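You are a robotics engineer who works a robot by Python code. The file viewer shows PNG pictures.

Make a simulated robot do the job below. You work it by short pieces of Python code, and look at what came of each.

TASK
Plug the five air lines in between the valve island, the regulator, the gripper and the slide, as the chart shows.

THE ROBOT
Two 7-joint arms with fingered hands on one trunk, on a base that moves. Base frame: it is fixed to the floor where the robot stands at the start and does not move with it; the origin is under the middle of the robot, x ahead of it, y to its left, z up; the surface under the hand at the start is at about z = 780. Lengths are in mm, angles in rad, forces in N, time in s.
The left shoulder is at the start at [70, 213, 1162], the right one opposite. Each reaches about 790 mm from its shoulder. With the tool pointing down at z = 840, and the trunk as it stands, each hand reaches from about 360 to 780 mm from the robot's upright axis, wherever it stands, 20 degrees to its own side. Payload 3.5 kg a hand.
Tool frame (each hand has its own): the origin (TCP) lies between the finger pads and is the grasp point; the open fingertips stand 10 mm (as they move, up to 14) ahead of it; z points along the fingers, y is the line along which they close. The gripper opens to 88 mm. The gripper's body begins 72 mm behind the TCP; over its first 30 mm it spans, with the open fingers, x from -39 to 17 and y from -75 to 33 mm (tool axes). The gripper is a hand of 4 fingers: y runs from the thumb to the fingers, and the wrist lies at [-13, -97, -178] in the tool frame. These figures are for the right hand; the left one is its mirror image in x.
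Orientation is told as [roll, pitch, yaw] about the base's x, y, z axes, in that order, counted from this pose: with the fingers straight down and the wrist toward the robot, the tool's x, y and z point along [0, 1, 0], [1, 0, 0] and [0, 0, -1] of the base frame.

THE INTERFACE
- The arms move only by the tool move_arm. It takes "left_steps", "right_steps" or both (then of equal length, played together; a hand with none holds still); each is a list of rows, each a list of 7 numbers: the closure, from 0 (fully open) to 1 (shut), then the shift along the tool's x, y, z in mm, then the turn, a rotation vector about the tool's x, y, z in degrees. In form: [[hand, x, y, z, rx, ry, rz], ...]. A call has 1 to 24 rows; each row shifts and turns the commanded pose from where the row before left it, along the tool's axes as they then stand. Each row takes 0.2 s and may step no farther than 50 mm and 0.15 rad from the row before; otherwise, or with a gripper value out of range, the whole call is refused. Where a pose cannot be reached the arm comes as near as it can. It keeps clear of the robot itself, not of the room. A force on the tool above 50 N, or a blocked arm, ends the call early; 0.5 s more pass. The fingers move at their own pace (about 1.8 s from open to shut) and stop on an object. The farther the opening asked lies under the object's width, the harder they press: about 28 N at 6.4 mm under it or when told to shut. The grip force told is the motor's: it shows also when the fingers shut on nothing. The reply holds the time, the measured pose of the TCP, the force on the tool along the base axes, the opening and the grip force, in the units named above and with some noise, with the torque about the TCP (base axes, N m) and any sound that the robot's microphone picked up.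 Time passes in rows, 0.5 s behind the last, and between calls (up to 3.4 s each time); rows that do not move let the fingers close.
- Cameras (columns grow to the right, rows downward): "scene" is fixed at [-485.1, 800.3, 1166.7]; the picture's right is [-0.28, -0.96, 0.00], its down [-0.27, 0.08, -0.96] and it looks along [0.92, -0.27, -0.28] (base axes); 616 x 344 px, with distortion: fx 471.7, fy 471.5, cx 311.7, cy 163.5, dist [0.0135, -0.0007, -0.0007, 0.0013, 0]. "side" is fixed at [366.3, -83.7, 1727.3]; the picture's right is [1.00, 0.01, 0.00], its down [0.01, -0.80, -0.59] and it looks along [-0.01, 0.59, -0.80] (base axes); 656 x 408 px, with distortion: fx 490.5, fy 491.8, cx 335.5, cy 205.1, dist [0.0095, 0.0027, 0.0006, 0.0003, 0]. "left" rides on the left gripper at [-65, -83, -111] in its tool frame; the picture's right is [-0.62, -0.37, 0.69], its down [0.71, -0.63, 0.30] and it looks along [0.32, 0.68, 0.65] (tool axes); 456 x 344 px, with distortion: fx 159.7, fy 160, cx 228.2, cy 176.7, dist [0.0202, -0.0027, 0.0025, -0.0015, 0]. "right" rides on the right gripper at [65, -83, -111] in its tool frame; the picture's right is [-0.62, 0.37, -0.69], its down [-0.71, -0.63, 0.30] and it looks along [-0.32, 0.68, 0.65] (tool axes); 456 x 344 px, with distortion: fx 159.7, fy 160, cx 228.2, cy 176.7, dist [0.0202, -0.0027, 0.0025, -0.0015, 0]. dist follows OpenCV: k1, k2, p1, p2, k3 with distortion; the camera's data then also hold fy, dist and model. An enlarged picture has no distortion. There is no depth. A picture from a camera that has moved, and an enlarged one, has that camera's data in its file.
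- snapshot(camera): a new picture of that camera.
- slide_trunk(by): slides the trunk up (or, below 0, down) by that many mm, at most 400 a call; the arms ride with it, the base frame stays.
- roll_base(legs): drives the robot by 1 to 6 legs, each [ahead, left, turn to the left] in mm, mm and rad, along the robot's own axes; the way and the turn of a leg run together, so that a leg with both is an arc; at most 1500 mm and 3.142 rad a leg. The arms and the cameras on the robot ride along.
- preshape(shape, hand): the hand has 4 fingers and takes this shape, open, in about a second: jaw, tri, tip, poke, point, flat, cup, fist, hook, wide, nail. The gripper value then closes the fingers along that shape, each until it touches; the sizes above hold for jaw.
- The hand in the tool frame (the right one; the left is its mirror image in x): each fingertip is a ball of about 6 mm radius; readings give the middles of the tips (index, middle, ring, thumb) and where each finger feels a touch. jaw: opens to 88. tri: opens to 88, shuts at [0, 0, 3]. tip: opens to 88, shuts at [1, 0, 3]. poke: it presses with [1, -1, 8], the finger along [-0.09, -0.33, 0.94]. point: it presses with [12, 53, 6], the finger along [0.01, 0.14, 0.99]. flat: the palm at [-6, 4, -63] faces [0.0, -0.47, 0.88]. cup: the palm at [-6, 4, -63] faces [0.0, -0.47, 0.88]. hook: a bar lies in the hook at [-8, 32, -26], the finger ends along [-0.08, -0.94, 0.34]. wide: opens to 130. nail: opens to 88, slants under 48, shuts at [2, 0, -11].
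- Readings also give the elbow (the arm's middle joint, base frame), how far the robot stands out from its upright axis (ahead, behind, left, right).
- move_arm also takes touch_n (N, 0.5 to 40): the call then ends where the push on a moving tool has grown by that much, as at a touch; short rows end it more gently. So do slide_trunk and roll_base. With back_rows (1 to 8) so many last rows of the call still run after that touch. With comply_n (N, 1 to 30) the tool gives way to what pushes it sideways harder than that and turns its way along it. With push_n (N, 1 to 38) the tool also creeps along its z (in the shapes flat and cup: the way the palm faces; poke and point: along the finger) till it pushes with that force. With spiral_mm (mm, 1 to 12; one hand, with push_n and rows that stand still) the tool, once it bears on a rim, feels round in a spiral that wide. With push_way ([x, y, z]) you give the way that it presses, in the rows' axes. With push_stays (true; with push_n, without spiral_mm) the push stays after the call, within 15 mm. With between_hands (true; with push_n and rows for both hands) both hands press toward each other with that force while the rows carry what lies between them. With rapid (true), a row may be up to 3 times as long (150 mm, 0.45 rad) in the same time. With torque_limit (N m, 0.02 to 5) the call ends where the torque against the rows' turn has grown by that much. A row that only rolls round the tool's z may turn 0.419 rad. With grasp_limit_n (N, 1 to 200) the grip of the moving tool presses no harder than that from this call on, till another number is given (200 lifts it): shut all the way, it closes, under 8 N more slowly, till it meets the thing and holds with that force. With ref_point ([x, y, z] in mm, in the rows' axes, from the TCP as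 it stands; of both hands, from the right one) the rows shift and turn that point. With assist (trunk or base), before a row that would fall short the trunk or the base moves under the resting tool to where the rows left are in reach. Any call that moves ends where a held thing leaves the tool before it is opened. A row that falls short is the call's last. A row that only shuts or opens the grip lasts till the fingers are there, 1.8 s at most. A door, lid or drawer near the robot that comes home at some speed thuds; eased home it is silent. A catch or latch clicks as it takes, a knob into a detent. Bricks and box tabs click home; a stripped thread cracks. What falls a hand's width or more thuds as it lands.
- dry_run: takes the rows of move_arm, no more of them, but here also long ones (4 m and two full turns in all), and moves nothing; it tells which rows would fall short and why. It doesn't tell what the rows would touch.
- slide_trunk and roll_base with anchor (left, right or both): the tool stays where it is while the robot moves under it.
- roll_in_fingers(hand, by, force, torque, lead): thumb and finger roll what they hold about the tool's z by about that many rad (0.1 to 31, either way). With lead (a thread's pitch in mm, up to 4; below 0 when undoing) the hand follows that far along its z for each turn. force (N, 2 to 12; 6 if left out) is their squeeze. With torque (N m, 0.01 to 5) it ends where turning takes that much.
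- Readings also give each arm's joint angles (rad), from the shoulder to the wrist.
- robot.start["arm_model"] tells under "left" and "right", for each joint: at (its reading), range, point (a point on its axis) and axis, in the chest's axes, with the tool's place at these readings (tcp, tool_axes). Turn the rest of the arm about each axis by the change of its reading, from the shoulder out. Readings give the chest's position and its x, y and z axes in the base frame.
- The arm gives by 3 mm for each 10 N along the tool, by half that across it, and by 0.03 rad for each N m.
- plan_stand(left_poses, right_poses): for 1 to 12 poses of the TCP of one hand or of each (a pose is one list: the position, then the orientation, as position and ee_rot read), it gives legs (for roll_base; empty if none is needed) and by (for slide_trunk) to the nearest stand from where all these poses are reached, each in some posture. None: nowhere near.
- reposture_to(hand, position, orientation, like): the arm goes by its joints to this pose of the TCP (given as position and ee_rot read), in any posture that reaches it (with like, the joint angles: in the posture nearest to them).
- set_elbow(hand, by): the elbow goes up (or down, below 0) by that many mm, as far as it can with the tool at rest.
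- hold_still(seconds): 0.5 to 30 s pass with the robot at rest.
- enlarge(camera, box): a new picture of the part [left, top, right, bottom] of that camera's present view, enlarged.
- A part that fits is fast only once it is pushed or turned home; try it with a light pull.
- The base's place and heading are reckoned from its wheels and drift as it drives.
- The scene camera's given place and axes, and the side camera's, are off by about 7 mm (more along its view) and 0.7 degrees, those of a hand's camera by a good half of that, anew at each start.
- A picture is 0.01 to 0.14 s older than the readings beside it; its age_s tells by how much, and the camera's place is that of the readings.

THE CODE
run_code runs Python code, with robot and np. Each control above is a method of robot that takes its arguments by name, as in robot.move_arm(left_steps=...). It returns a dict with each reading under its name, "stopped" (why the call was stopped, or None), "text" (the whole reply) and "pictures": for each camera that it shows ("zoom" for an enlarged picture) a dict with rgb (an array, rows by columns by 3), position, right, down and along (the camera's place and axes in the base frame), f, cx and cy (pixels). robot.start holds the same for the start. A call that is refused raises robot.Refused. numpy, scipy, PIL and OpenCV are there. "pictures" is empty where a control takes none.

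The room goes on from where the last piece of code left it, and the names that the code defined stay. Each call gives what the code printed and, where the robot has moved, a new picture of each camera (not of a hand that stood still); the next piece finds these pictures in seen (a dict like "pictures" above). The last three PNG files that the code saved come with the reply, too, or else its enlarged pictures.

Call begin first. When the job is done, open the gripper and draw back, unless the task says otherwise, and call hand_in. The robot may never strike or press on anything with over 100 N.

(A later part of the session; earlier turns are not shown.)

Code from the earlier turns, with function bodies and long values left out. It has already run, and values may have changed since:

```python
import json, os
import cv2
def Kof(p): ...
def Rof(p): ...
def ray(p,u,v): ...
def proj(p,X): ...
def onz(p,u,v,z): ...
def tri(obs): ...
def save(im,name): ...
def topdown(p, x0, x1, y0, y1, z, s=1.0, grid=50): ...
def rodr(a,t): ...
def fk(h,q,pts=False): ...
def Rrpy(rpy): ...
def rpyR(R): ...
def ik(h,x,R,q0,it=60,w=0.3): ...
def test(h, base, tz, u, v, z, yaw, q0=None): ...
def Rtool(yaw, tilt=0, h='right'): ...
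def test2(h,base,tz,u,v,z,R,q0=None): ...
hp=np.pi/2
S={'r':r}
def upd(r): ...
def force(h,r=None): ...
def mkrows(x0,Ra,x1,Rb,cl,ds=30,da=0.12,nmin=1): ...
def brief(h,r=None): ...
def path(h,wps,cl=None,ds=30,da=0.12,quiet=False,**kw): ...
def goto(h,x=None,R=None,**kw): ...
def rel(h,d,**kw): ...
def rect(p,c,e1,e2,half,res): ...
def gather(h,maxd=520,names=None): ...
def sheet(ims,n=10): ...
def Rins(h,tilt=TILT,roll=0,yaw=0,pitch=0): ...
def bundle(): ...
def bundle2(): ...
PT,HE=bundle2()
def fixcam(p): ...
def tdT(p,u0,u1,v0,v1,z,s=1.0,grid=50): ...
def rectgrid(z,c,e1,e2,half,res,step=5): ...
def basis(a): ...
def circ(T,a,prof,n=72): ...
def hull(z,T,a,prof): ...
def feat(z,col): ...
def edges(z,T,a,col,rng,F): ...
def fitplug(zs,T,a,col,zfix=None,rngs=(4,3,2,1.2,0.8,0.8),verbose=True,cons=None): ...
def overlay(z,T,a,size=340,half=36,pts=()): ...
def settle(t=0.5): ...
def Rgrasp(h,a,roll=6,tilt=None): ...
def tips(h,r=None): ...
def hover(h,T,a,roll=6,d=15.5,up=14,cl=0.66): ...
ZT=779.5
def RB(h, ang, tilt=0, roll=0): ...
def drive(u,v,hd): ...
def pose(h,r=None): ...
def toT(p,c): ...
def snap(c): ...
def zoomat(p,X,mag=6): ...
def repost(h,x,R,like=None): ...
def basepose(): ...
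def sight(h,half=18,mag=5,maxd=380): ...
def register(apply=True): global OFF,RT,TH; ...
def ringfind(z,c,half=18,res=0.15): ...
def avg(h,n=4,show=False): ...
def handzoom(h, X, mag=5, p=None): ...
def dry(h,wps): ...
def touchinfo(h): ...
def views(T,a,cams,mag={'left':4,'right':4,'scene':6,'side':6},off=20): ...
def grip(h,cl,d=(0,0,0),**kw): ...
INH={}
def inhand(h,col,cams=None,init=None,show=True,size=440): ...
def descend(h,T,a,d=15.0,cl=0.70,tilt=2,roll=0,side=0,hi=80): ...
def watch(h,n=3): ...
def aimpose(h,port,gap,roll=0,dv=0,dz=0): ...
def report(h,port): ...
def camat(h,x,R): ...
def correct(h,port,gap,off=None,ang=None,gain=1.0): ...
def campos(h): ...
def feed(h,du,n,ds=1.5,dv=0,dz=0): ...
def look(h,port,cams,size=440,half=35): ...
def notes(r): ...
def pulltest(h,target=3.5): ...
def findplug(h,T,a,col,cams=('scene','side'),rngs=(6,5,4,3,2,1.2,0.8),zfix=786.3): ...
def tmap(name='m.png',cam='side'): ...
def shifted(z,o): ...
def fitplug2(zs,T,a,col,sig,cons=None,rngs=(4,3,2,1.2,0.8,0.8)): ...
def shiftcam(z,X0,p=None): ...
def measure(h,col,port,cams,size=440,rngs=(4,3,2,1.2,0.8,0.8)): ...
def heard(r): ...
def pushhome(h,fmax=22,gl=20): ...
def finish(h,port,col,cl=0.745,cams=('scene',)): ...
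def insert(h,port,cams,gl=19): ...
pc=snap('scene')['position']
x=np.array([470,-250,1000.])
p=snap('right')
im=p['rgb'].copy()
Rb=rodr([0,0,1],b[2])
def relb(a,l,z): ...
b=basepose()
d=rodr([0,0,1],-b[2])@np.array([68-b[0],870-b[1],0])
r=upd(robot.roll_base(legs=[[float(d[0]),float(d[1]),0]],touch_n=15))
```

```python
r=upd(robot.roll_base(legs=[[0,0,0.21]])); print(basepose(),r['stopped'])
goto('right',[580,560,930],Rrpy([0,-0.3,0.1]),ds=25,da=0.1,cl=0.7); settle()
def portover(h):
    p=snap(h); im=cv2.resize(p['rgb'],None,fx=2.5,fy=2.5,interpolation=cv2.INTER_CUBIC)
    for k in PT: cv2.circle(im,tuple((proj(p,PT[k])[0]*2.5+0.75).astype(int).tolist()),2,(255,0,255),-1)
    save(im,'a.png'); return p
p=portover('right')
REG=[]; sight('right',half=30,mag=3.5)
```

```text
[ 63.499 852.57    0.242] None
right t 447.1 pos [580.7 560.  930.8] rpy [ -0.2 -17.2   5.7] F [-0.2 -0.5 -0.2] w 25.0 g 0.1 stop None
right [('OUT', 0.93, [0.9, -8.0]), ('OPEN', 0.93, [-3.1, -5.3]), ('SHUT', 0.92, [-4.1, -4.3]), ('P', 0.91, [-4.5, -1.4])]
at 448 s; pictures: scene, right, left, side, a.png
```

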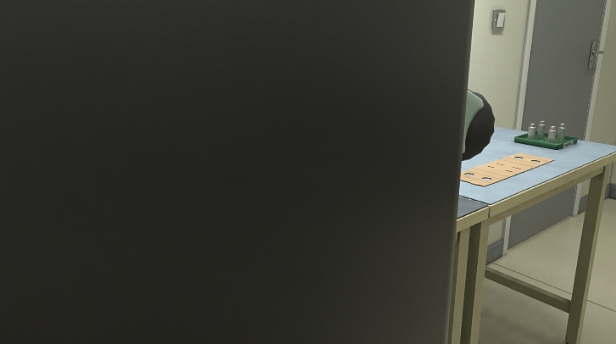

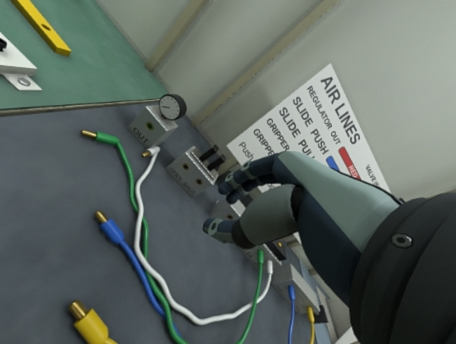

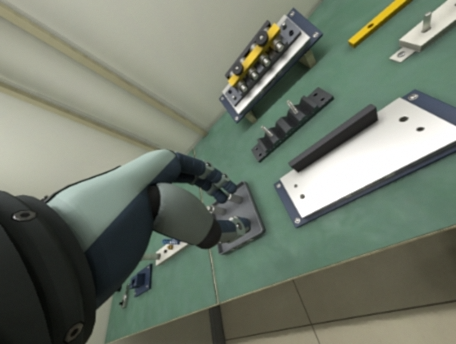

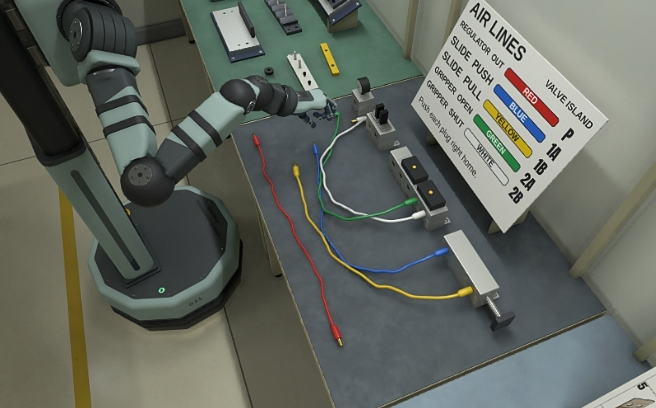

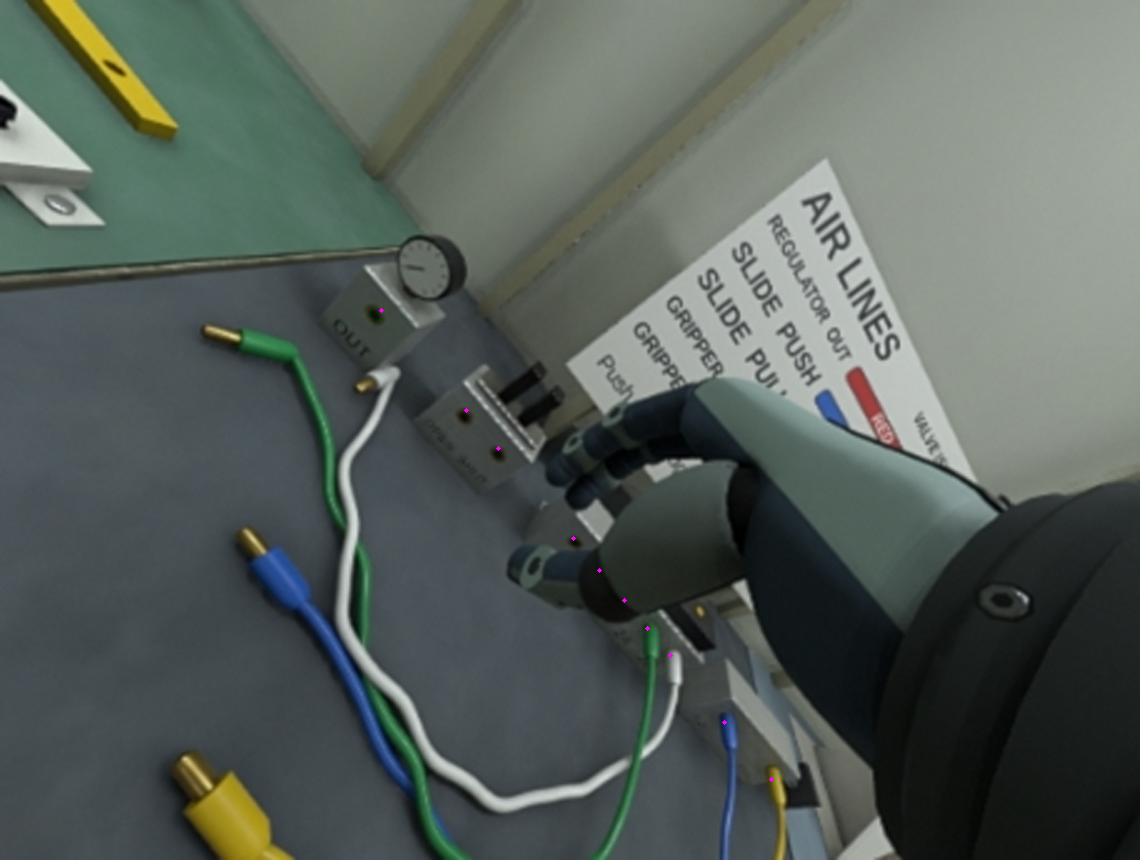

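```python
register()
for x,R in [([630,380,890],Rrpy([0,-0.3,-0.1])),([640,560,875],Rrpy([0,-0.3,0.1])),([630,470,885],Rrpy([0,-0.25,-0.5])),([620,650,890],Rrpy([0,-0.3,-0.3])),([630,430,880],Rrpy([0,-0.35,0.3]))]:
    goto('right',x,R); sight('right')
register(); print(basepose()); tmap()
```

```text
reg mrad,du,dv,dz [-36.47  -2.57   3.99  -0.2 ] sd [3.26 1.04 0.71 0.44] cost 0.4 4
right t 450.2 pos [631.1 380.8 888.7] rpy [  0.1 -17.3  -5.8] F [0.2 0.6 0.8] w 25.0 g 0.0 stop None
right [('OPEN', 0.95, [3.0, -1.3]), ('SHUT', 0.96, [2.9, -1.3]), ('P', 0.97, [2.6, -1.3]), ('1A', 0.97, [2.5, -1.4]), ('1B', 0.96, [2.5, -1.3])]
right t 452.4 pos [639.1 558.1 876.6] rpy [ -0.1 -17.    5.7] F [-0.2 -0.9  0.6] w 25.0 g 0.0 stop None
right [('OUT', 0.96, [0.9, -0.6]), ('OPEN', 0.95, [1.0, -0.5]), ('SHUT', 0.95, [1.1, -0.5]), ('1B', 0.96, [1.3, -0.2])]
right t 454.6 pos [630.  471.1 883.5] rpy [  0.3 -14.3 -28.8] F [-1.6 -0.2  0.8] w 25.0 g 0.0 stop None
right [('OPEN', 0.96, [2.0, -0.7]), ('SHUT', 0.97, [1.8, -0.7]), ('P', 0.98, [1.4, -0.9]), ('1A', 0.96, [1.2, -1.0])]
right t 457.5 pos [620.8 650.3 889.9] rpy [ -0.1 -17.2 -17.1] F [-0.4  0.5  1. ] w 25.0 g 0.1 stop None
right [('OUT', 0.97, [0.1, -0.5]), ('OPEN', 0.96, [0.4, -0.3])]
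right t 460.7 pos [629.6 429.8 880.6] rpy [ -0.5 -20.1  17.1] F [ 1.1 -0.9 -1. ] w 25.0 g 0.0 stop None
right [('OUT', 0.97, [0.6, -1.0]), ('OPEN', 0.96, [1.1, -1.0]), ('SHUT', 0.96, [1.3, -1.1]), ('P', 0.95, [1.6, -1.0]), ('1A', 0.95, [1.6, -1.0]), ('1B', 0.89, [1.8, -1.0])]
reg mrad,du,dv,dz [ 0.7  -0.01 -1.43  0.59] sd [1.39 0.45 0.3  0.28] cost 14.4 25
[ 81.083 877.532   0.206]
at 461 s; pictures: scene, right, side, m.png
```

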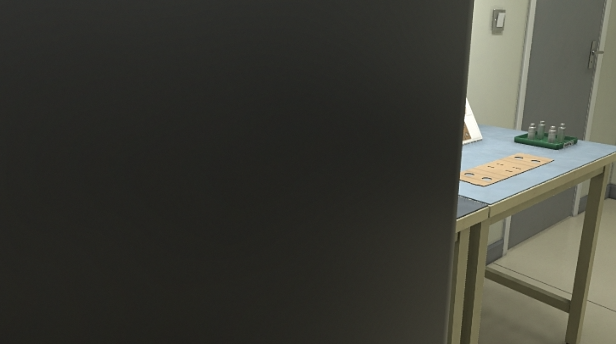

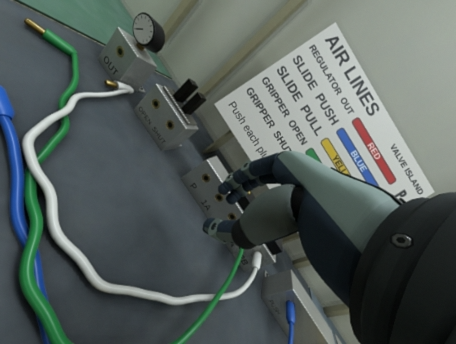

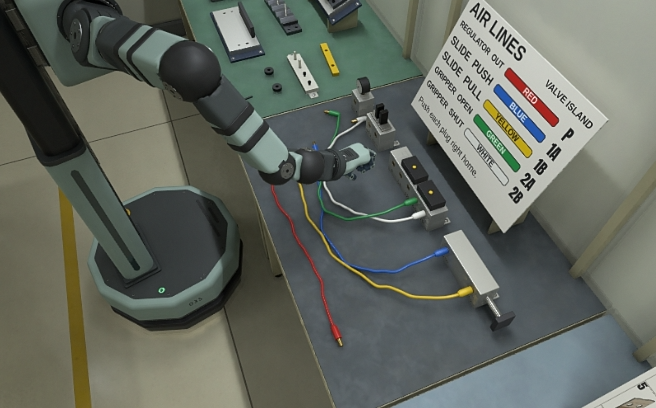

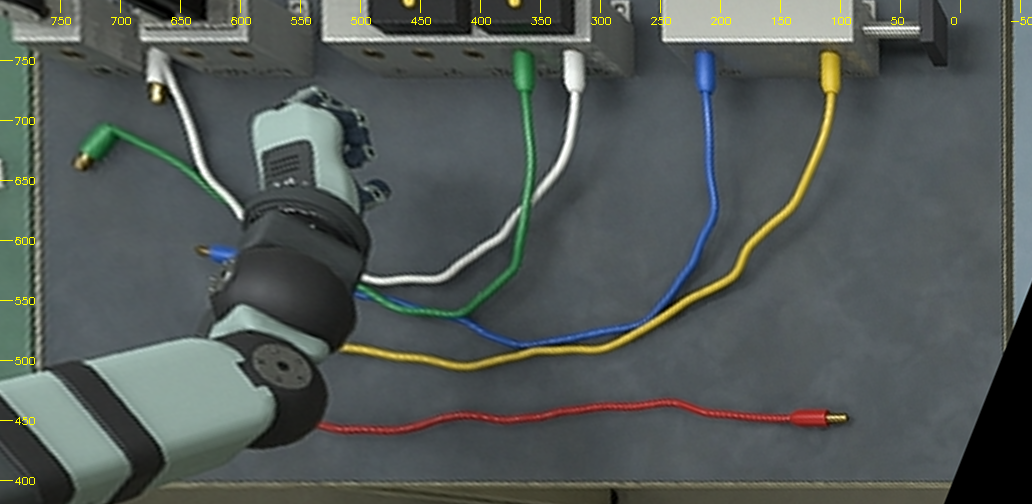

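```python
goto('right',[590,540,870],RB('right',hp),ds=25,da=0.1,cl=0.72); settle()
T,a=findplug('right',[593,637,786.3],[0.15,1,0],'blue',cams=('side',),rngs=(10,8,6,5,4,3,2,1.2,0.8))
def localmap(h,c,half=80,name='m.png',mag=1.6):
    z=zoomat(snap(h),c,mag); save(topdown(z,c[0]-half,c[0]+half,c[1]-half,c[1]+half,ZT+5,4,20),name)
localmap('right',[600,610,785])
```

```text
right t 463.2 pos [591.3 539.7 871.4] rpy [ 0.4 -0.3 -0.1] F [-0.3  0.5  0.7] w 24.6 g 0.1 stop None
tip [591.31 636.48 786.26] yaw 78.7 pitch -0.4 n [149] med 0.15
tip [592.71 634.34 786.31] yaw 78.6 pitch 0.1 n [57] med 0.09
at 464 s; pictures: scene, right, side, a.png, m.png
```

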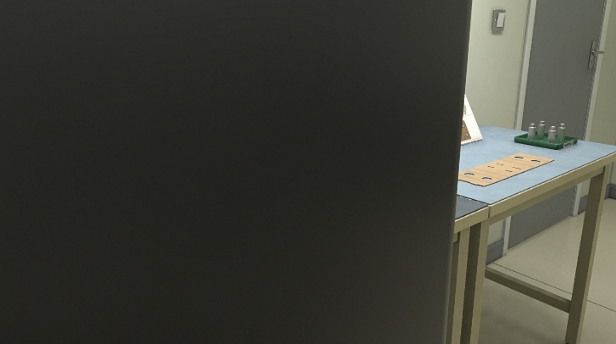

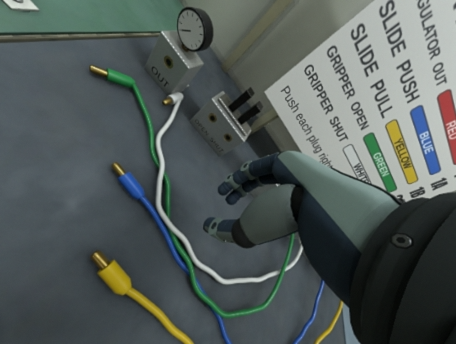

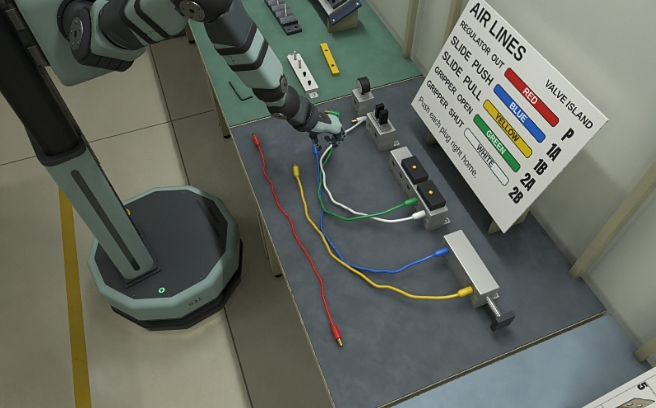

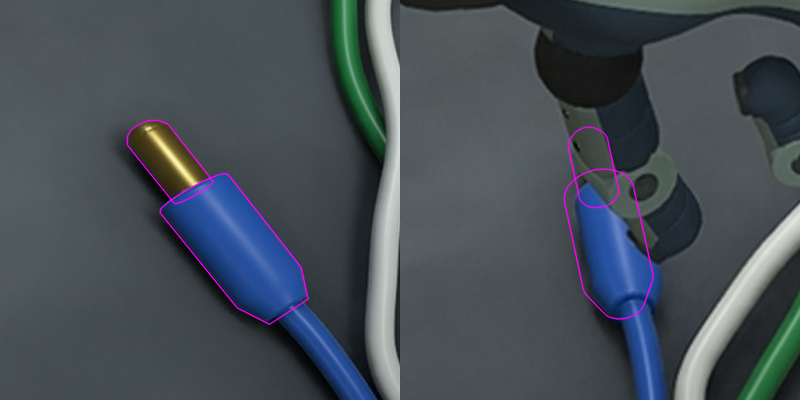

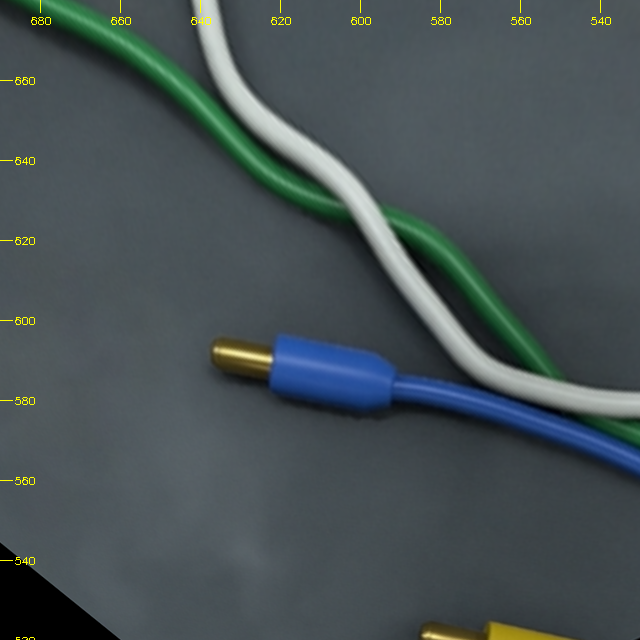

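```python
descend('right',T,a,d=15,cl=0.745,side=-1,hi=60); print(touchinfo('right'))
zz=views(T,a,['right','side']); save(np.hstack([overlay(z,T,a,440,45,tips('right')) for z in zz]),'a.png')
```

```text
right t 472.1 pos [584.2 605.7 790.4] rpy [  1.7   0.3 -11.4] F [ 0.  -0.4  1.2] w 22.6 g 0.1 stop stopped in row 15 (right hand): the force on the tool changed by as much as was asked; the commanded pose now lies on the row's line, as far along as the tool got
aim [584.2 606.2 791. ]
[[601.9 608.4 787.5]
 [599.6 594.9 787.3]
 [574.2 585.2 836.6]
 [567.5 609.2 787.6]]
[]
at 472 s; pictures: scene, right, side, a.png
```

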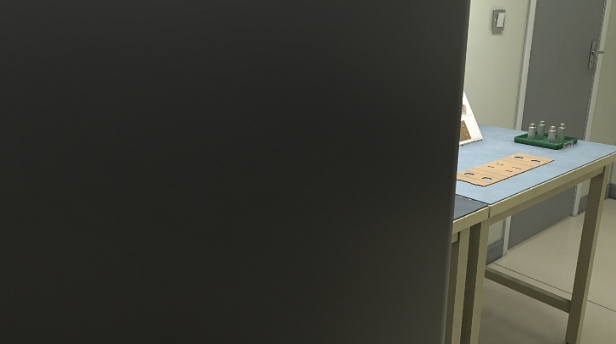

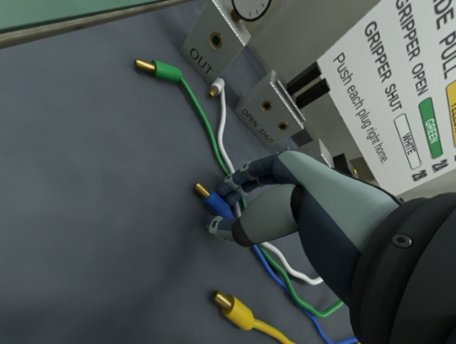

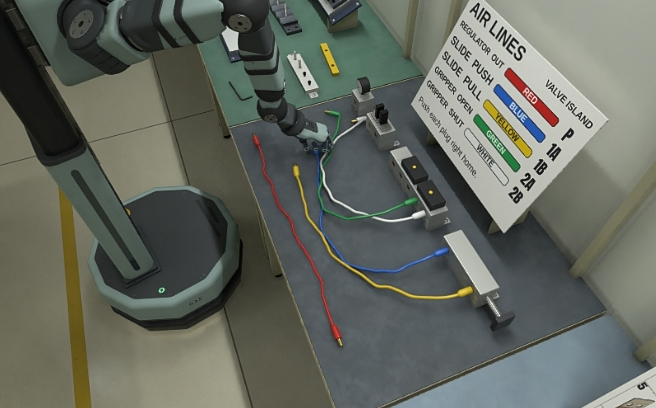

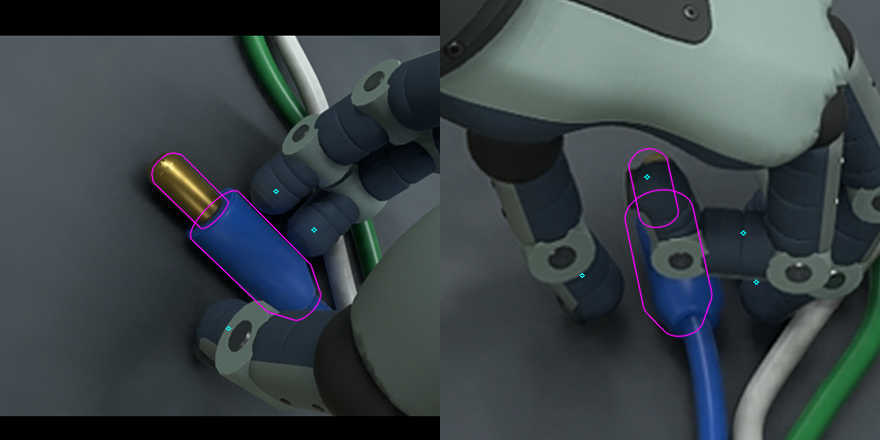

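```python
rel('right',[0.8,0,0.2],quiet=True)
grip('right',1.0,grasp_limit_n=10)
rel('right',[-2,0,12],ds=4,quiet=True); watch('right',2)
INH.pop('right',None); inhand('right','blue',['right'])
dry('right',[([600,560,850],RB('right',1.0)),([620,450,850],RB('right',0)),([682,420,827],RB('right',-0.08)),([724,420,827],RB('right',-0.08)),([724,380,827],RB('right',0.08))])
b=basepose()
for x,rpy in [([600,900,890],[-0.15,-0.3,-0.6]),([600,800,890],[-0.15,-0.3,-0.6]),([610,760,890],[-0.15,-0.3,-0.8])]:
    x=np.array(x,float); R=Rrpy(rpy); p=camat('left',x,R); q,e,m,P=test2('left',b,0,*x,R,S['r']['left_joint angles'])
    print(x,rpy,p['position'].round(),proj(p,PT['1A']).round(),round(e),round(m,2))
```

```text
right t 474.4 pos [585.  606.1 790.5] rpy [  1.7   0.3 -11.2] F [0.2 0.  0.7] w 7.0 g 9.7 stop None
    ['right_touch: [[7.1, 7.0, 4.0], [-7.9, 6.3, 2.4], -, [-0.1, -6.0, 2.8]]']
[[7.0, 9.5, 4.5], [-8.0, 10.3, 2.5], [-20.6, -6.1, -51.3], [0.6, -10.1, 3.2]] ['right_touch: [[7.1, 7.0, 4.0], [-7.9, 6.3, 2.4], -, [-0.1, -6.0, 2.8]]']
6.9 9.8 [[7.0, 9.5, 4.5], [-8.0, 10.3, 2.5], [0.6, -10.1, 3.2]] ['right_touch: [[6.1, 7.7, 3.7], [-7.6, 6.2, 2.9], -, [-0.3, -7.4, 2.5]]'] [-0.1  0.5  0.4]
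6.9 10.0 [[7.0, 9.5, 4.5], [-8.0, 10.3, 2.5], [0.6, -10.1, 3.2]] ['right_touch: [[6.9, 7.3, 3.5], [-7.5, 5.9, 3.2], -, [1.0, -6.8, 3.1]]'] [0.1 0.  0.2]
tip [590.   636.47 798.81] yaw 78.1 pitch 0.5 n [101] med 0.11
in tool [30.96  0.46  5.1 ] [1.    0.008 0.021] yc -0.1
every row is in reach
[600. 900. 890.] [-0.15, -0.3, -0.6] [481. 926. 979.] [[306.  55.]] 0 0.7
[600. 800. 890.] [-0.15, -0.3, -0.6] [481. 826. 979.] [[292.  79.]] 0 0.47
[610. 760. 890.] [-0.15, -0.3, -0.8] [499. 809. 979.] [[264. 106.]] 0 0.37
at 477 s; pictures: scene, right, side, a.png
```

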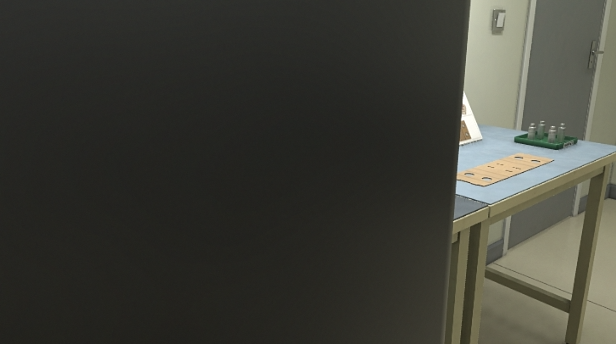

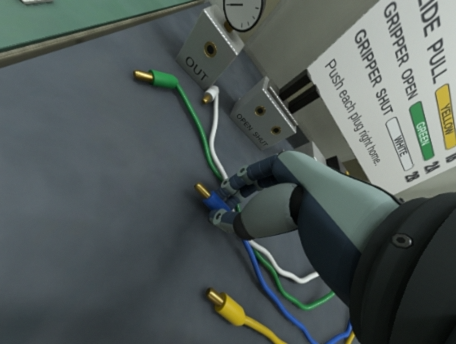

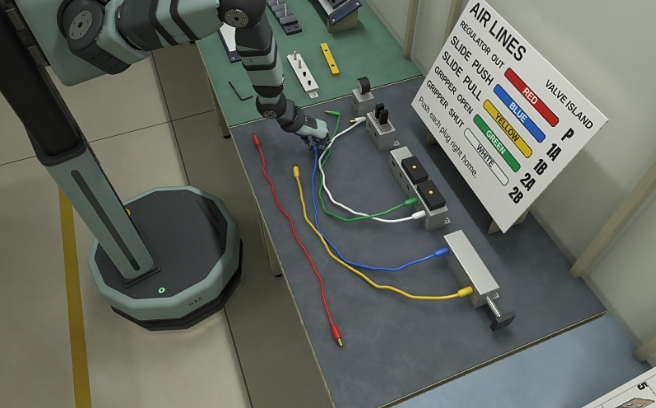

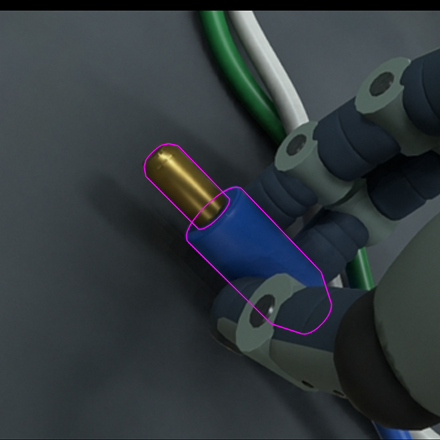

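```python
x,R=pose('right'); x1,R1=aimpose('right','1A',25)
path('right',[(x+[0,0,40],R),([645,560,858],RB('right',0.7)),([675,480,850],R1),(x1,R1)],ds=15,da=0.06)
Rwl=Rrpy([-0.15,-0.3,-0.65])
dry('left',[([520,1050,970],Rwl),([600,830,890],Rwl)])
path('left',[([520,1050,970],Rwl),([590,880,920],Rwl),([600,830,890],Rwl)],ds=25,da=0.08); settle()
zz=measure('right','blue','1A',['right','left','side']); watch('right',1)
```

```text
right t 484.4 pos [681.8 420.  826.9] rpy [  1.3   0.3 -89.7] F [ 0.2  0.1 -1. ] w 6.9 g 10.1 stop None
    ['right_touch: [[6.6, 5.6, 3.9], [-7.5, 5.7, 2.4], -, [0.0, -7.3, 3.3]]']
every row is in reach
left t 490.1 pos [600.4 829.8 890.8] rpy [ -8.4 -17.  -37.4] F [-0.7 -0.9 -0.3] w 26.5 g 0.2 stop None
    ['right_touch: [[7.4, 5.5, 3.4], [-7.0, 5.6, 3.3], -, [-0.4, -6.1, 2.2]]']
ring left 1A [ 0.   -0.41 -1.34] 0.95
ring side 1A [ 0.   -0.26  0.22] 0.89
n [99, 106, 14] offs [[0.8, -1.08], [0.43, 0.32], [-0.36, 0.17]]
in tool [32.81  2.43  5.92] [ 1.    -0.01   0.007] yc -0.1
tip-port [-21.81  -2.38  -2.34] yaw 0.9 pitch 0.9
6.9 10.3 [[7.0, 9.5, 4.5], [-8.0, 10.3, 2.5], [0.6, -10.1, 3.2]] ['right_touch: [[6.9, 6.1, 2.6], [-6.1, 6.5, 2.8], -, [-0.4, -5.5, 2.7]]'] [ 0.1  1.3 -0.1]
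at 495 s; pictures: scene, right, left, side, a.png
```

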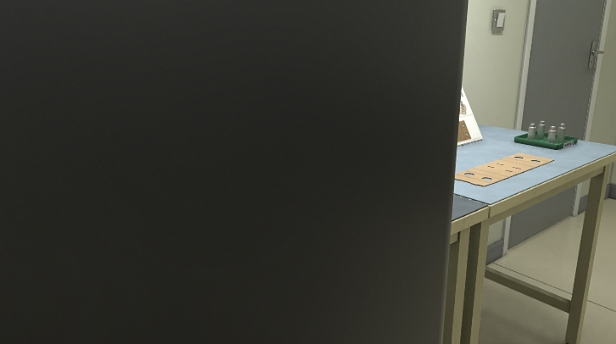

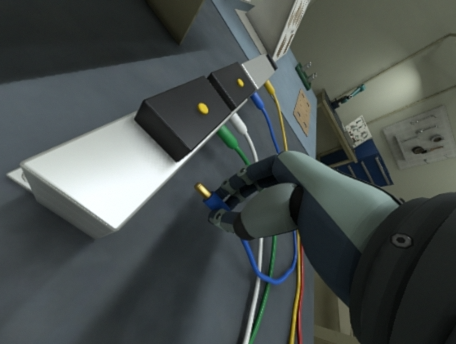

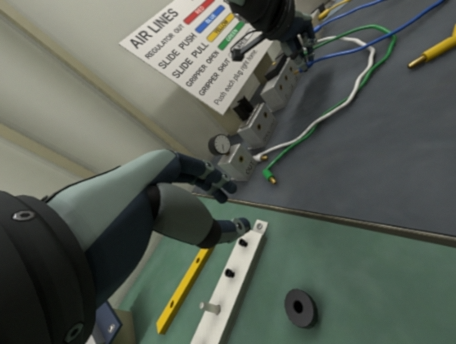

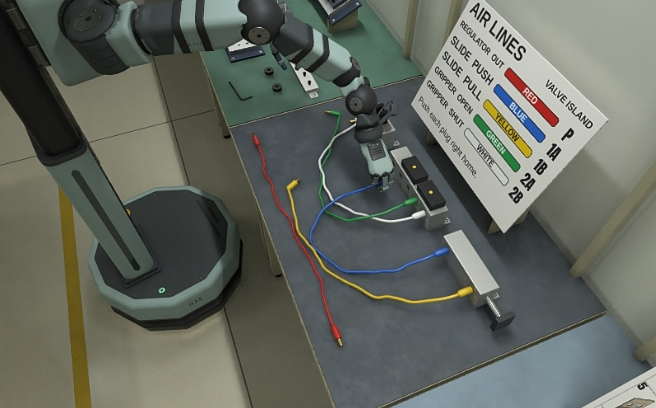

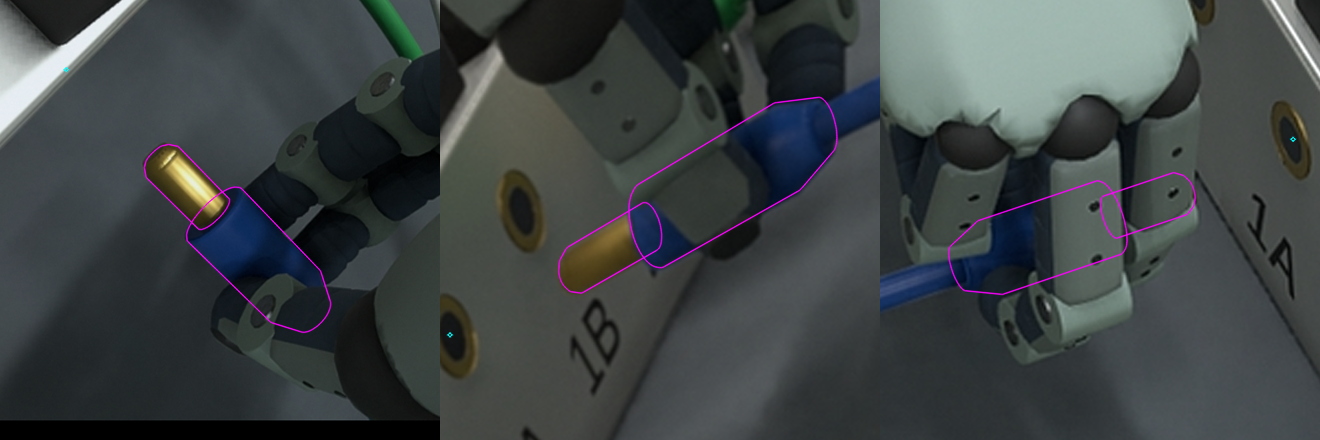

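```python
def insert(h,port,cams,gl=19,off=None,ang=None):
    correct(h,port,6,off=None if off is None else np.array(off,float),ang=ang); settle(); c0=campos(h)
    r=feed(h,14,3); watch(h,1); d=(campos(h)-c0)[0]
    look(h,port,cams); os.replace('a.png','b.png')
    if d>9.5:
        s=pushhome(h,gl=gl); print(s); look(h,port,cams); return s
insert('right','1A',['right','left','side'],off=[-22.3,-1.8,-2.0])
```

```text
right t 501.3 pos [697.8 420.7 829.6] rpy [  0.4   0.4 -90.1] F [ 0.4 -0.1 -0.6] w 5.5 g 10.1 stop None
    ['right_touch: [[7.4, 5.7, 3.9], [-7.1, 5.9, 2.9], -, [0.8, -6.4, 3.7]]']
right t 504.4 pos [707.9 420.9 830.8] rpy [  0.4   0.4 -90.1] F [-2.9 -0.6  0.1] w 5.8 g 10.3 stop stopped in row 10 (right hand): the force on the tool changed by as much as was asked; the commanded pose now lies on the row's line, as far along as the tool got
    ['right_touch: [[6.8, 5.0, 3.1], [-6.9, 6.6, 2.3], -, [-0.3, -6.5, 3.0]]']
moved [11.44  0.46  0.3 ] []
5.8 10.2 [[7.0, 9.5, 4.5], [-6.6, 9.3, 3.0], [0.5, -10.7, 2.8]] ['right_touch: [[6.9, 6.4, 3.9], [-6.6, 5.7, 3.4], -, [-0.3, -7.1, 3.2]]'] [-1.8 -0.9 -0.4]
right t 507.2 pos [713.7 421.6 827.7] rpy [  0.3   0.5 -90.2] F [-3.8 -0.3  0. ] w 5.6 g 19.2 stop None
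    ['right_touch: [[7.7, 6.5, 3.0], [-5.4, 6.0, 3.1], -, [0.4, -5.8, 2.8]]']
[[6.6, 10.1, 4.2], [-6.0, 9.8, 2.4], [-20.4, -4.2, -54.8], [0.9, -10.3, 3.3]] ['right_touch: [[7.7, 6.5, 3.0], [-5.4, 6.0, 3.1], -, [0.4, -5.8, 2.8]]']
0 [-5.4  0.1  0.4] [ 4.6  0.7 -0.7] 5.7 []
1 [-5.6  0.2  0. ] [ 6.1  0.6 -1.7] 5.7 []
2 [-7.6 -0.2  0.1] [ 6.2 -0.5 -1.7] 5.6 []
3 [-9.1 -0.4  0.4] [ 8.  -1.2 -1.5] 4.2 []
4 [-11.6   0.2   1.8] [10.   0.2 -1.9] 5.8 []
5 [-12.6   0.6   0.7] [10.4 -0.  -1.6] 5.8 []
6 [-9.4  1.2 -1.2] [12.3  0.2 -0.3] 5.9 ['heard: snap']
['heard: snap']
at 516 s; pictures: scene, right, side, b.png, a.png
```

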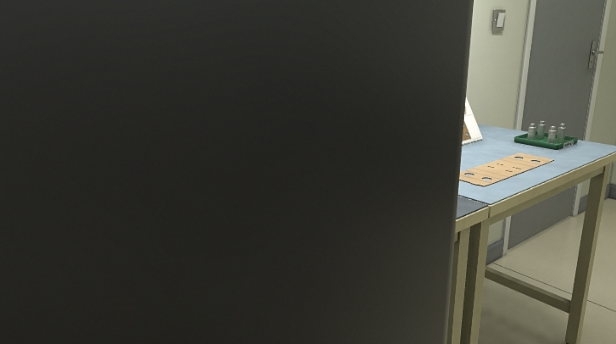

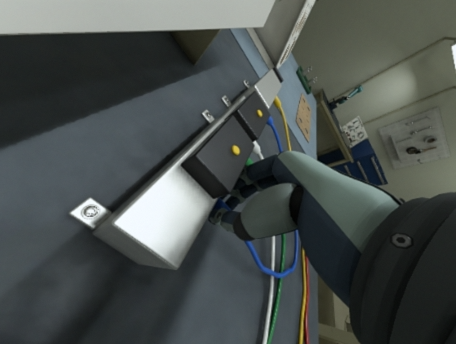

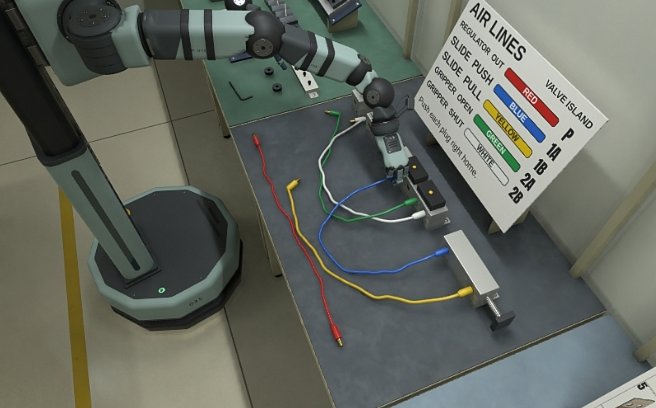

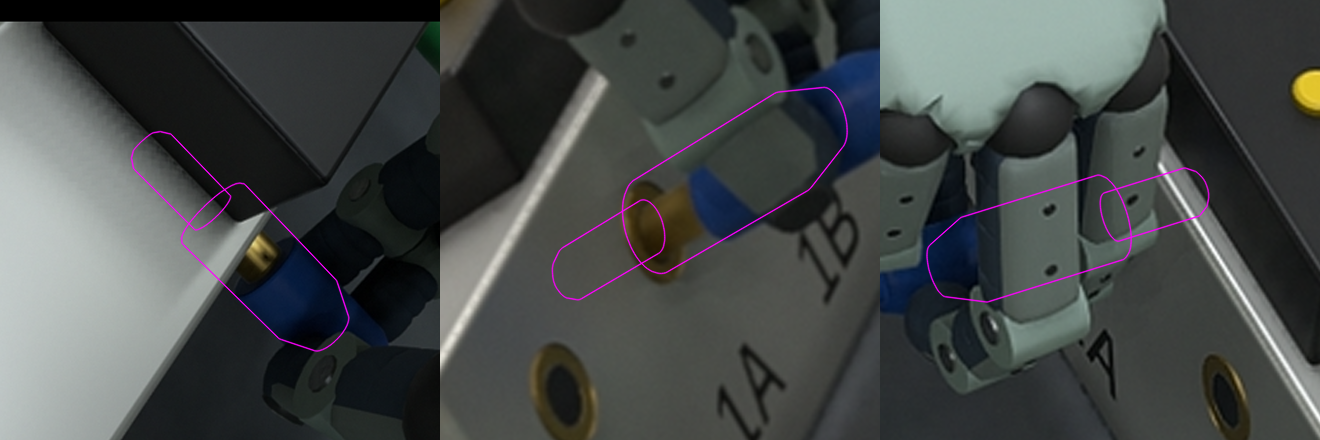

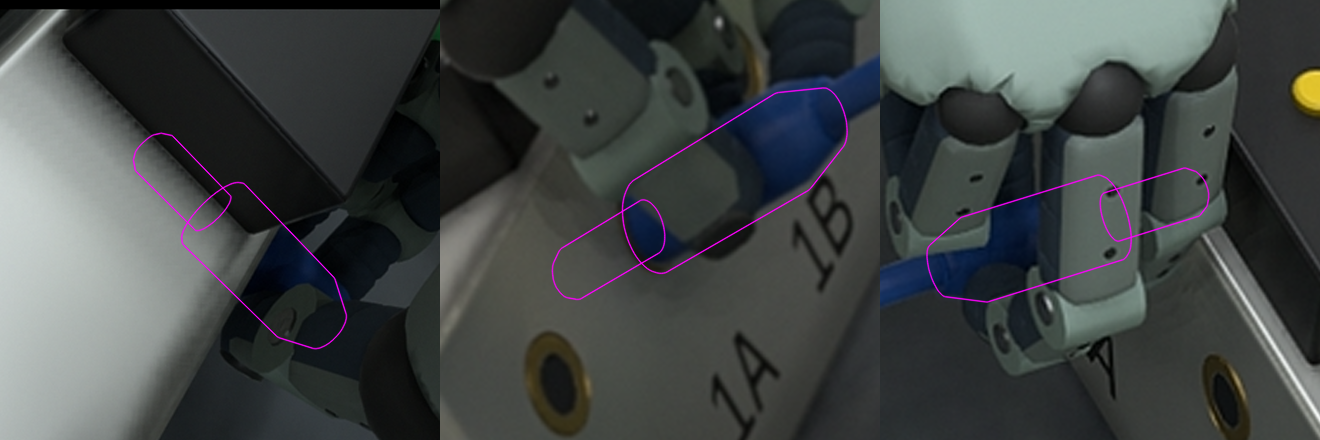

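```python
finish('right','1A','blue',cams=('left','side'))
goto('left',[560,960,950],Rwl,ds=25,quiet=True)
path('right',[([600,420,900],RB('right',0.4)),([470,450,880],RB('right',0.6))],ds=25,da=0.1,cl=0.72); settle()
localmap('right',[500,500,785],half=80)
```

```text
pull [-3.3 -0.5 -0.8] [719.5 422.5 828.9]
pull [ 2.1  1.5 -1.7] [718.1 423.7 829.4]
pull [ 3.2  0.8 -1.9] [717.8 423.6 829.4]
pull [ 6.  -0.2 -3. ] [717.4 422.1 830.7]
right t 523.6 pos [717.5 422.6 830.5] rpy [  0.5   0.3 -90.2] F [ 0.3 -0.8  0.1] w 21.0 g 0.0 stop None
[[7.1, 18.1, 4.0], [-7.2, 17.6, 3.3], [-20.6, -6.0, -46.9], [0.0, -19.2, 3.2]] []
[]
[]
right t 526.6 pos [701.2 421.7 893.8] rpy [  0.5   0.2 -90.3] F [-0.3  0.5  0.8] w 21.0 g 0.1 stop None
[]
right t 531.6 pos [468.8 449.1 880.4] rpy [ -0.1  -0.1 -55.7] F [ 0.3  0.4 -0.5] w 21.2 g 0.0 stop None
at 532 s; pictures: scene, right, left, side, b.png, m.png
```

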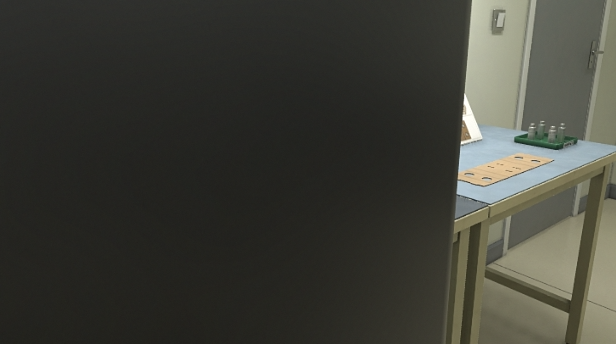

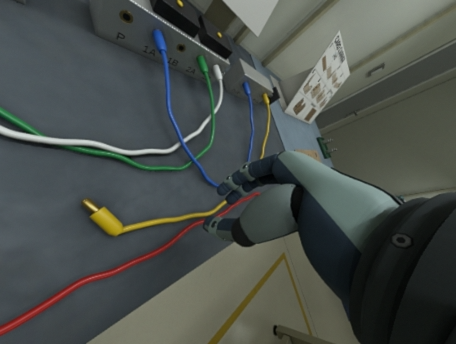

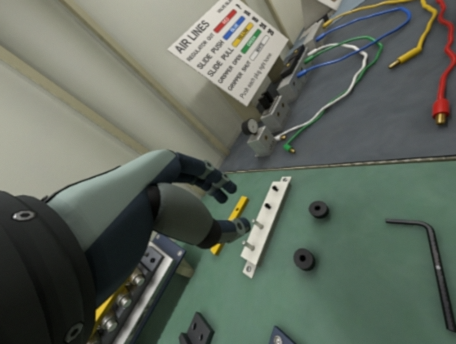

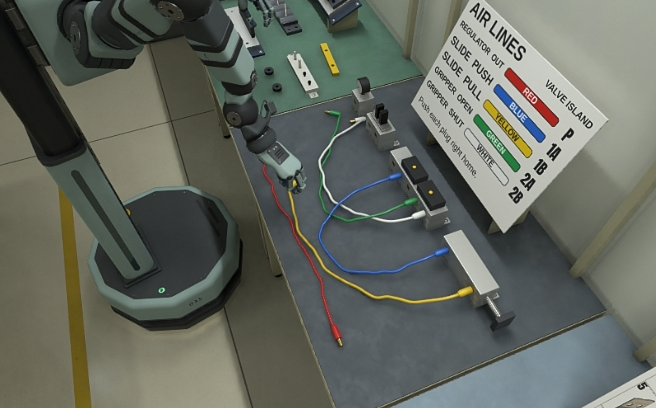

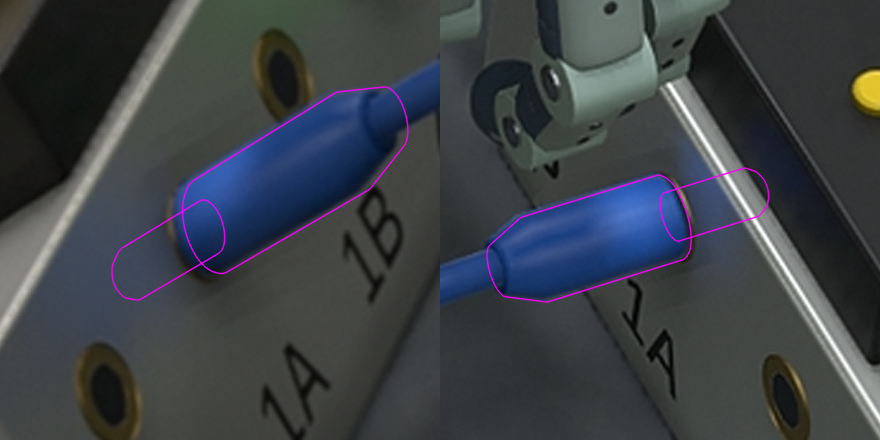

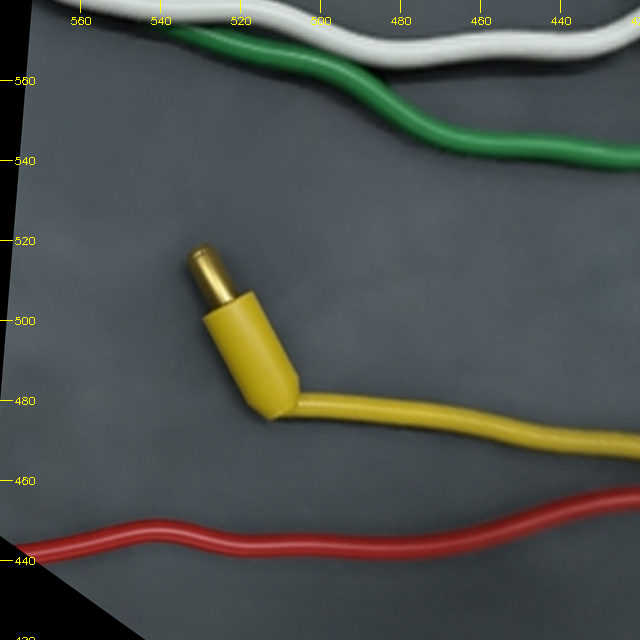

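```python
T,a=findplug('right',[518,531,786.3],[0.89,0.45,0],'yellow',cams=(),rngs=(5,4,3,2,1.2,0.8)); os.replace('a.png','b.png')
descend('right',T,a,d=15,cl=0.71,hi=60); print(touchinfo('right'))
zz=views(T,a,['right','side']); save(np.hstack([overlay(z,T,a,440,45,tips('right')) for z in zz]),'a.png')
```

```text
tip [517.52 530.97 786.22] yaw 28.0 pitch -0.2 n [150] med 0.05
right t 540.6 pos [489.1 516.5 790.5] rpy [  1.9   0.2 -62. ] F [-0.6  0.4  0.8] w 25.3 g 0.0 stop stopped in row 15 (right hand): the force on the tool changed by as much as was asked; the commanded pose now lies on the row's line, as far along as the tool got
aim [490.1 516.4 791. ]
[[504.2 503.7 787.6]
 [492.1 497.3 786.9]
 [466.8 511.3 836.7]
 [480.2 533.5 787.3]]
[]
at 541 s; pictures: scene, right, side, b.png, a.png
```

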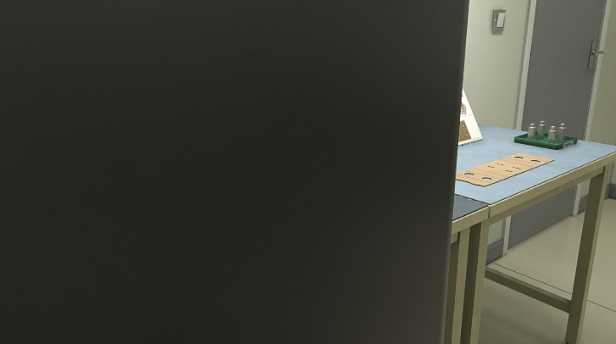

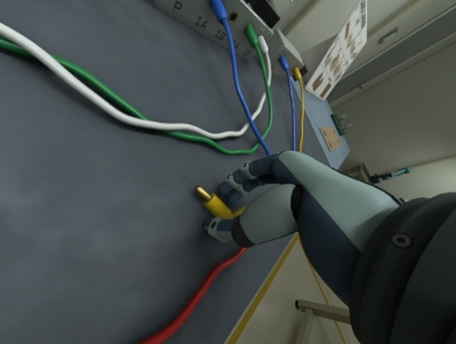

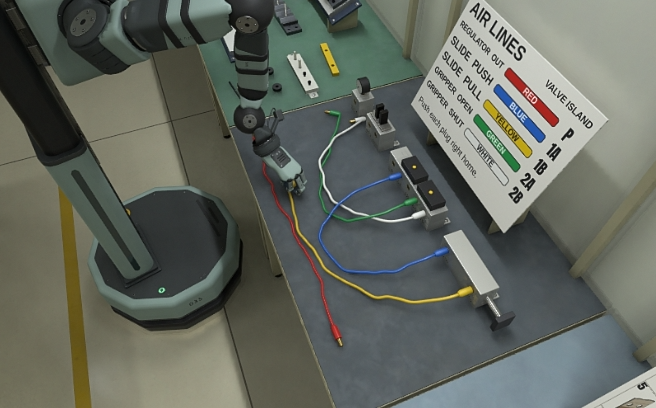

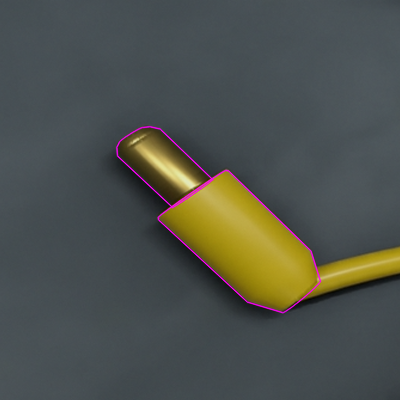

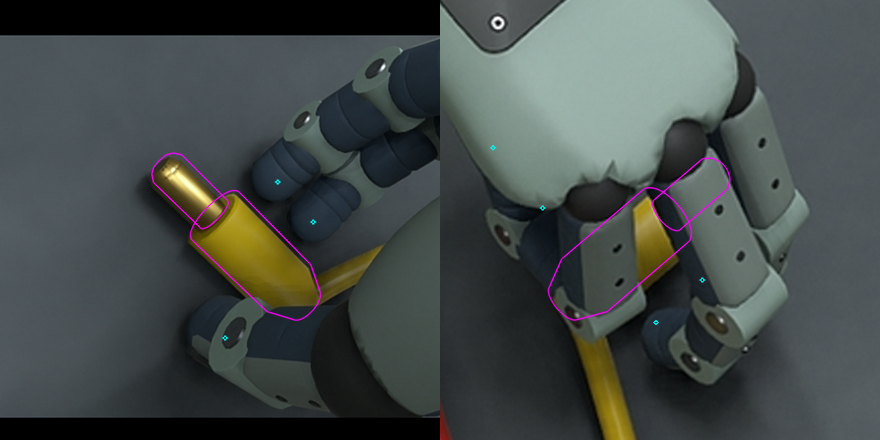

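```python
grip('right',1.0,grasp_limit_n=10)
rel('right',[0,0,12],ds=4,quiet=True); watch('right',1)
INH.pop('right',None); inhand('right','yellow',['right']); os.replace('a.png','b.png')
x,R=pose('right'); x1,R1=aimpose('right','1B',25,roll=5); print(np.degrees(rpyR(R1)), R1[:,1])
path('right',[(x+[5,0,45],R),([580,470,868],RB('right',0.2)),([665,385,865],R1),(x1+[0,0,30],R1)],ds=15,da=0.06)
```

```text
right t 542.3 pos [489.  516.5 790.6] rpy [  1.9   0.2 -62. ] F [ 0.8  0.5 -1. ] w 10.0 g 10.2 stop None
    ['right_touch: [[6.8, 6.5, 3.3], [-7.4, 5.8, 3.3], -, [-0.2, -5.5, 1.9]]']
[[6.2, 11.7, 2.5], [-7.1, 10.2, 3.2], [-22.1, -5.9, -49.9], [1.2, -9.4, 2.4]] ['right_touch: [[6.8, 6.5, 3.3], [-7.4, 5.8, 3.3], -, [-0.2, -5.5, 1.9]]']
9.9 9.6 [[6.2, 11.7, 2.5], [-7.1, 10.2, 3.2], [1.2, -9.4, 2.4]] ['right_touch: [[7.3, 6.7, 3.2], [-6.9, 6.2, 3.3], -, [-0.2, -6.1, 2.5]]'] [0.7 0.7 0.8]
tip [516.81 527.59 798.09] yaw 24.0 pitch 2.9 n [100] med 0.11
in tool [29.63  3.19  6.12] [ 0.997  0.072 -0.019] yc 0.77
[ -1.436  -4.949 -85.877] [ 0.072 -0.994  0.086]
right t 549.3 pos [685.1 381.4 859.8] rpy [ -1.4  -4.8 -86.1] F [-1.3 -0.6 -0.3] w 9.8 g 9.7 stop None
    ['right_touch: [[6.7, 6.6, 3.1], [-7.0, 6.6, 2.7], -, [0.4, -7.3, 1.7]]']
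at 549 s; pictures: scene, right, side, b.png
```

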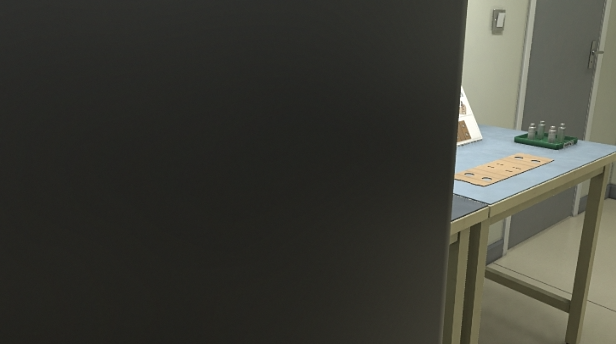

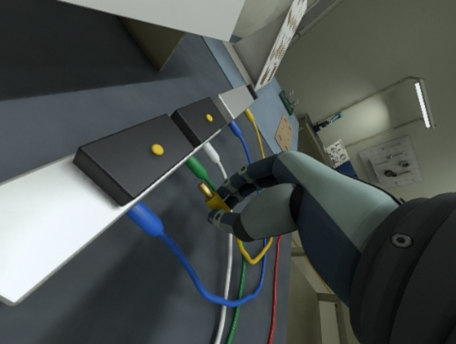

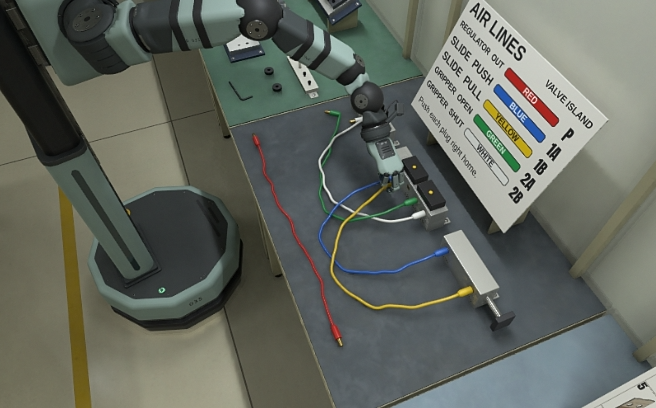

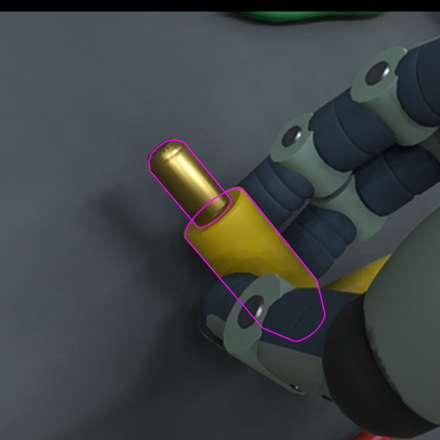

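```python
goto('right',x1,R1,ds=8)
goto('left',[600,810,900],Rwl,ds=25,quiet=True); settle()
zz=measure('right','yellow','1B',['right','left','side']); watch('right',1)
```

```text
right t 550.5 pos [682.  380.6 828.9] rpy [ -1.4  -4.8 -86. ] F [-0.5 -0.4 -0.3] w 9.7 g 9.8 stop None
    ['right_touch: [[8.5, 6.8, 2.3], [-6.7, 6.6, 3.0], -, [-0.3, -6.8, 2.2]]']
ring left 1B [0.   2.66 1.85] 0.89
ring side 1B [ 0.   -0.22  0.21] 0.89
n [100, 109, 20] offs [[0.27, -1.48], [0.6, 0.04], [-0.48, 0.38]]
in tool [32.32  5.02  6.33] [ 0.996  0.091 -0.006] yc -0.3
tip-port [-24.21  -1.12  -0.22] yaw -1.3 pitch -0.6
9.7 9.7 [[6.2, 11.7, 2.5], [-7.3, 9.3, 2.9], [1.4, -11.2, 1.1]] ['right_touch: [[8.3, 6.7, 2.9], [-7.3, 6.4, 2.5], -, [0.3, -7.1, 1.9]]'] [ 0.2 -0.2 -1. ]
at 554 s; pictures: scene, right, left, side, a.png
```

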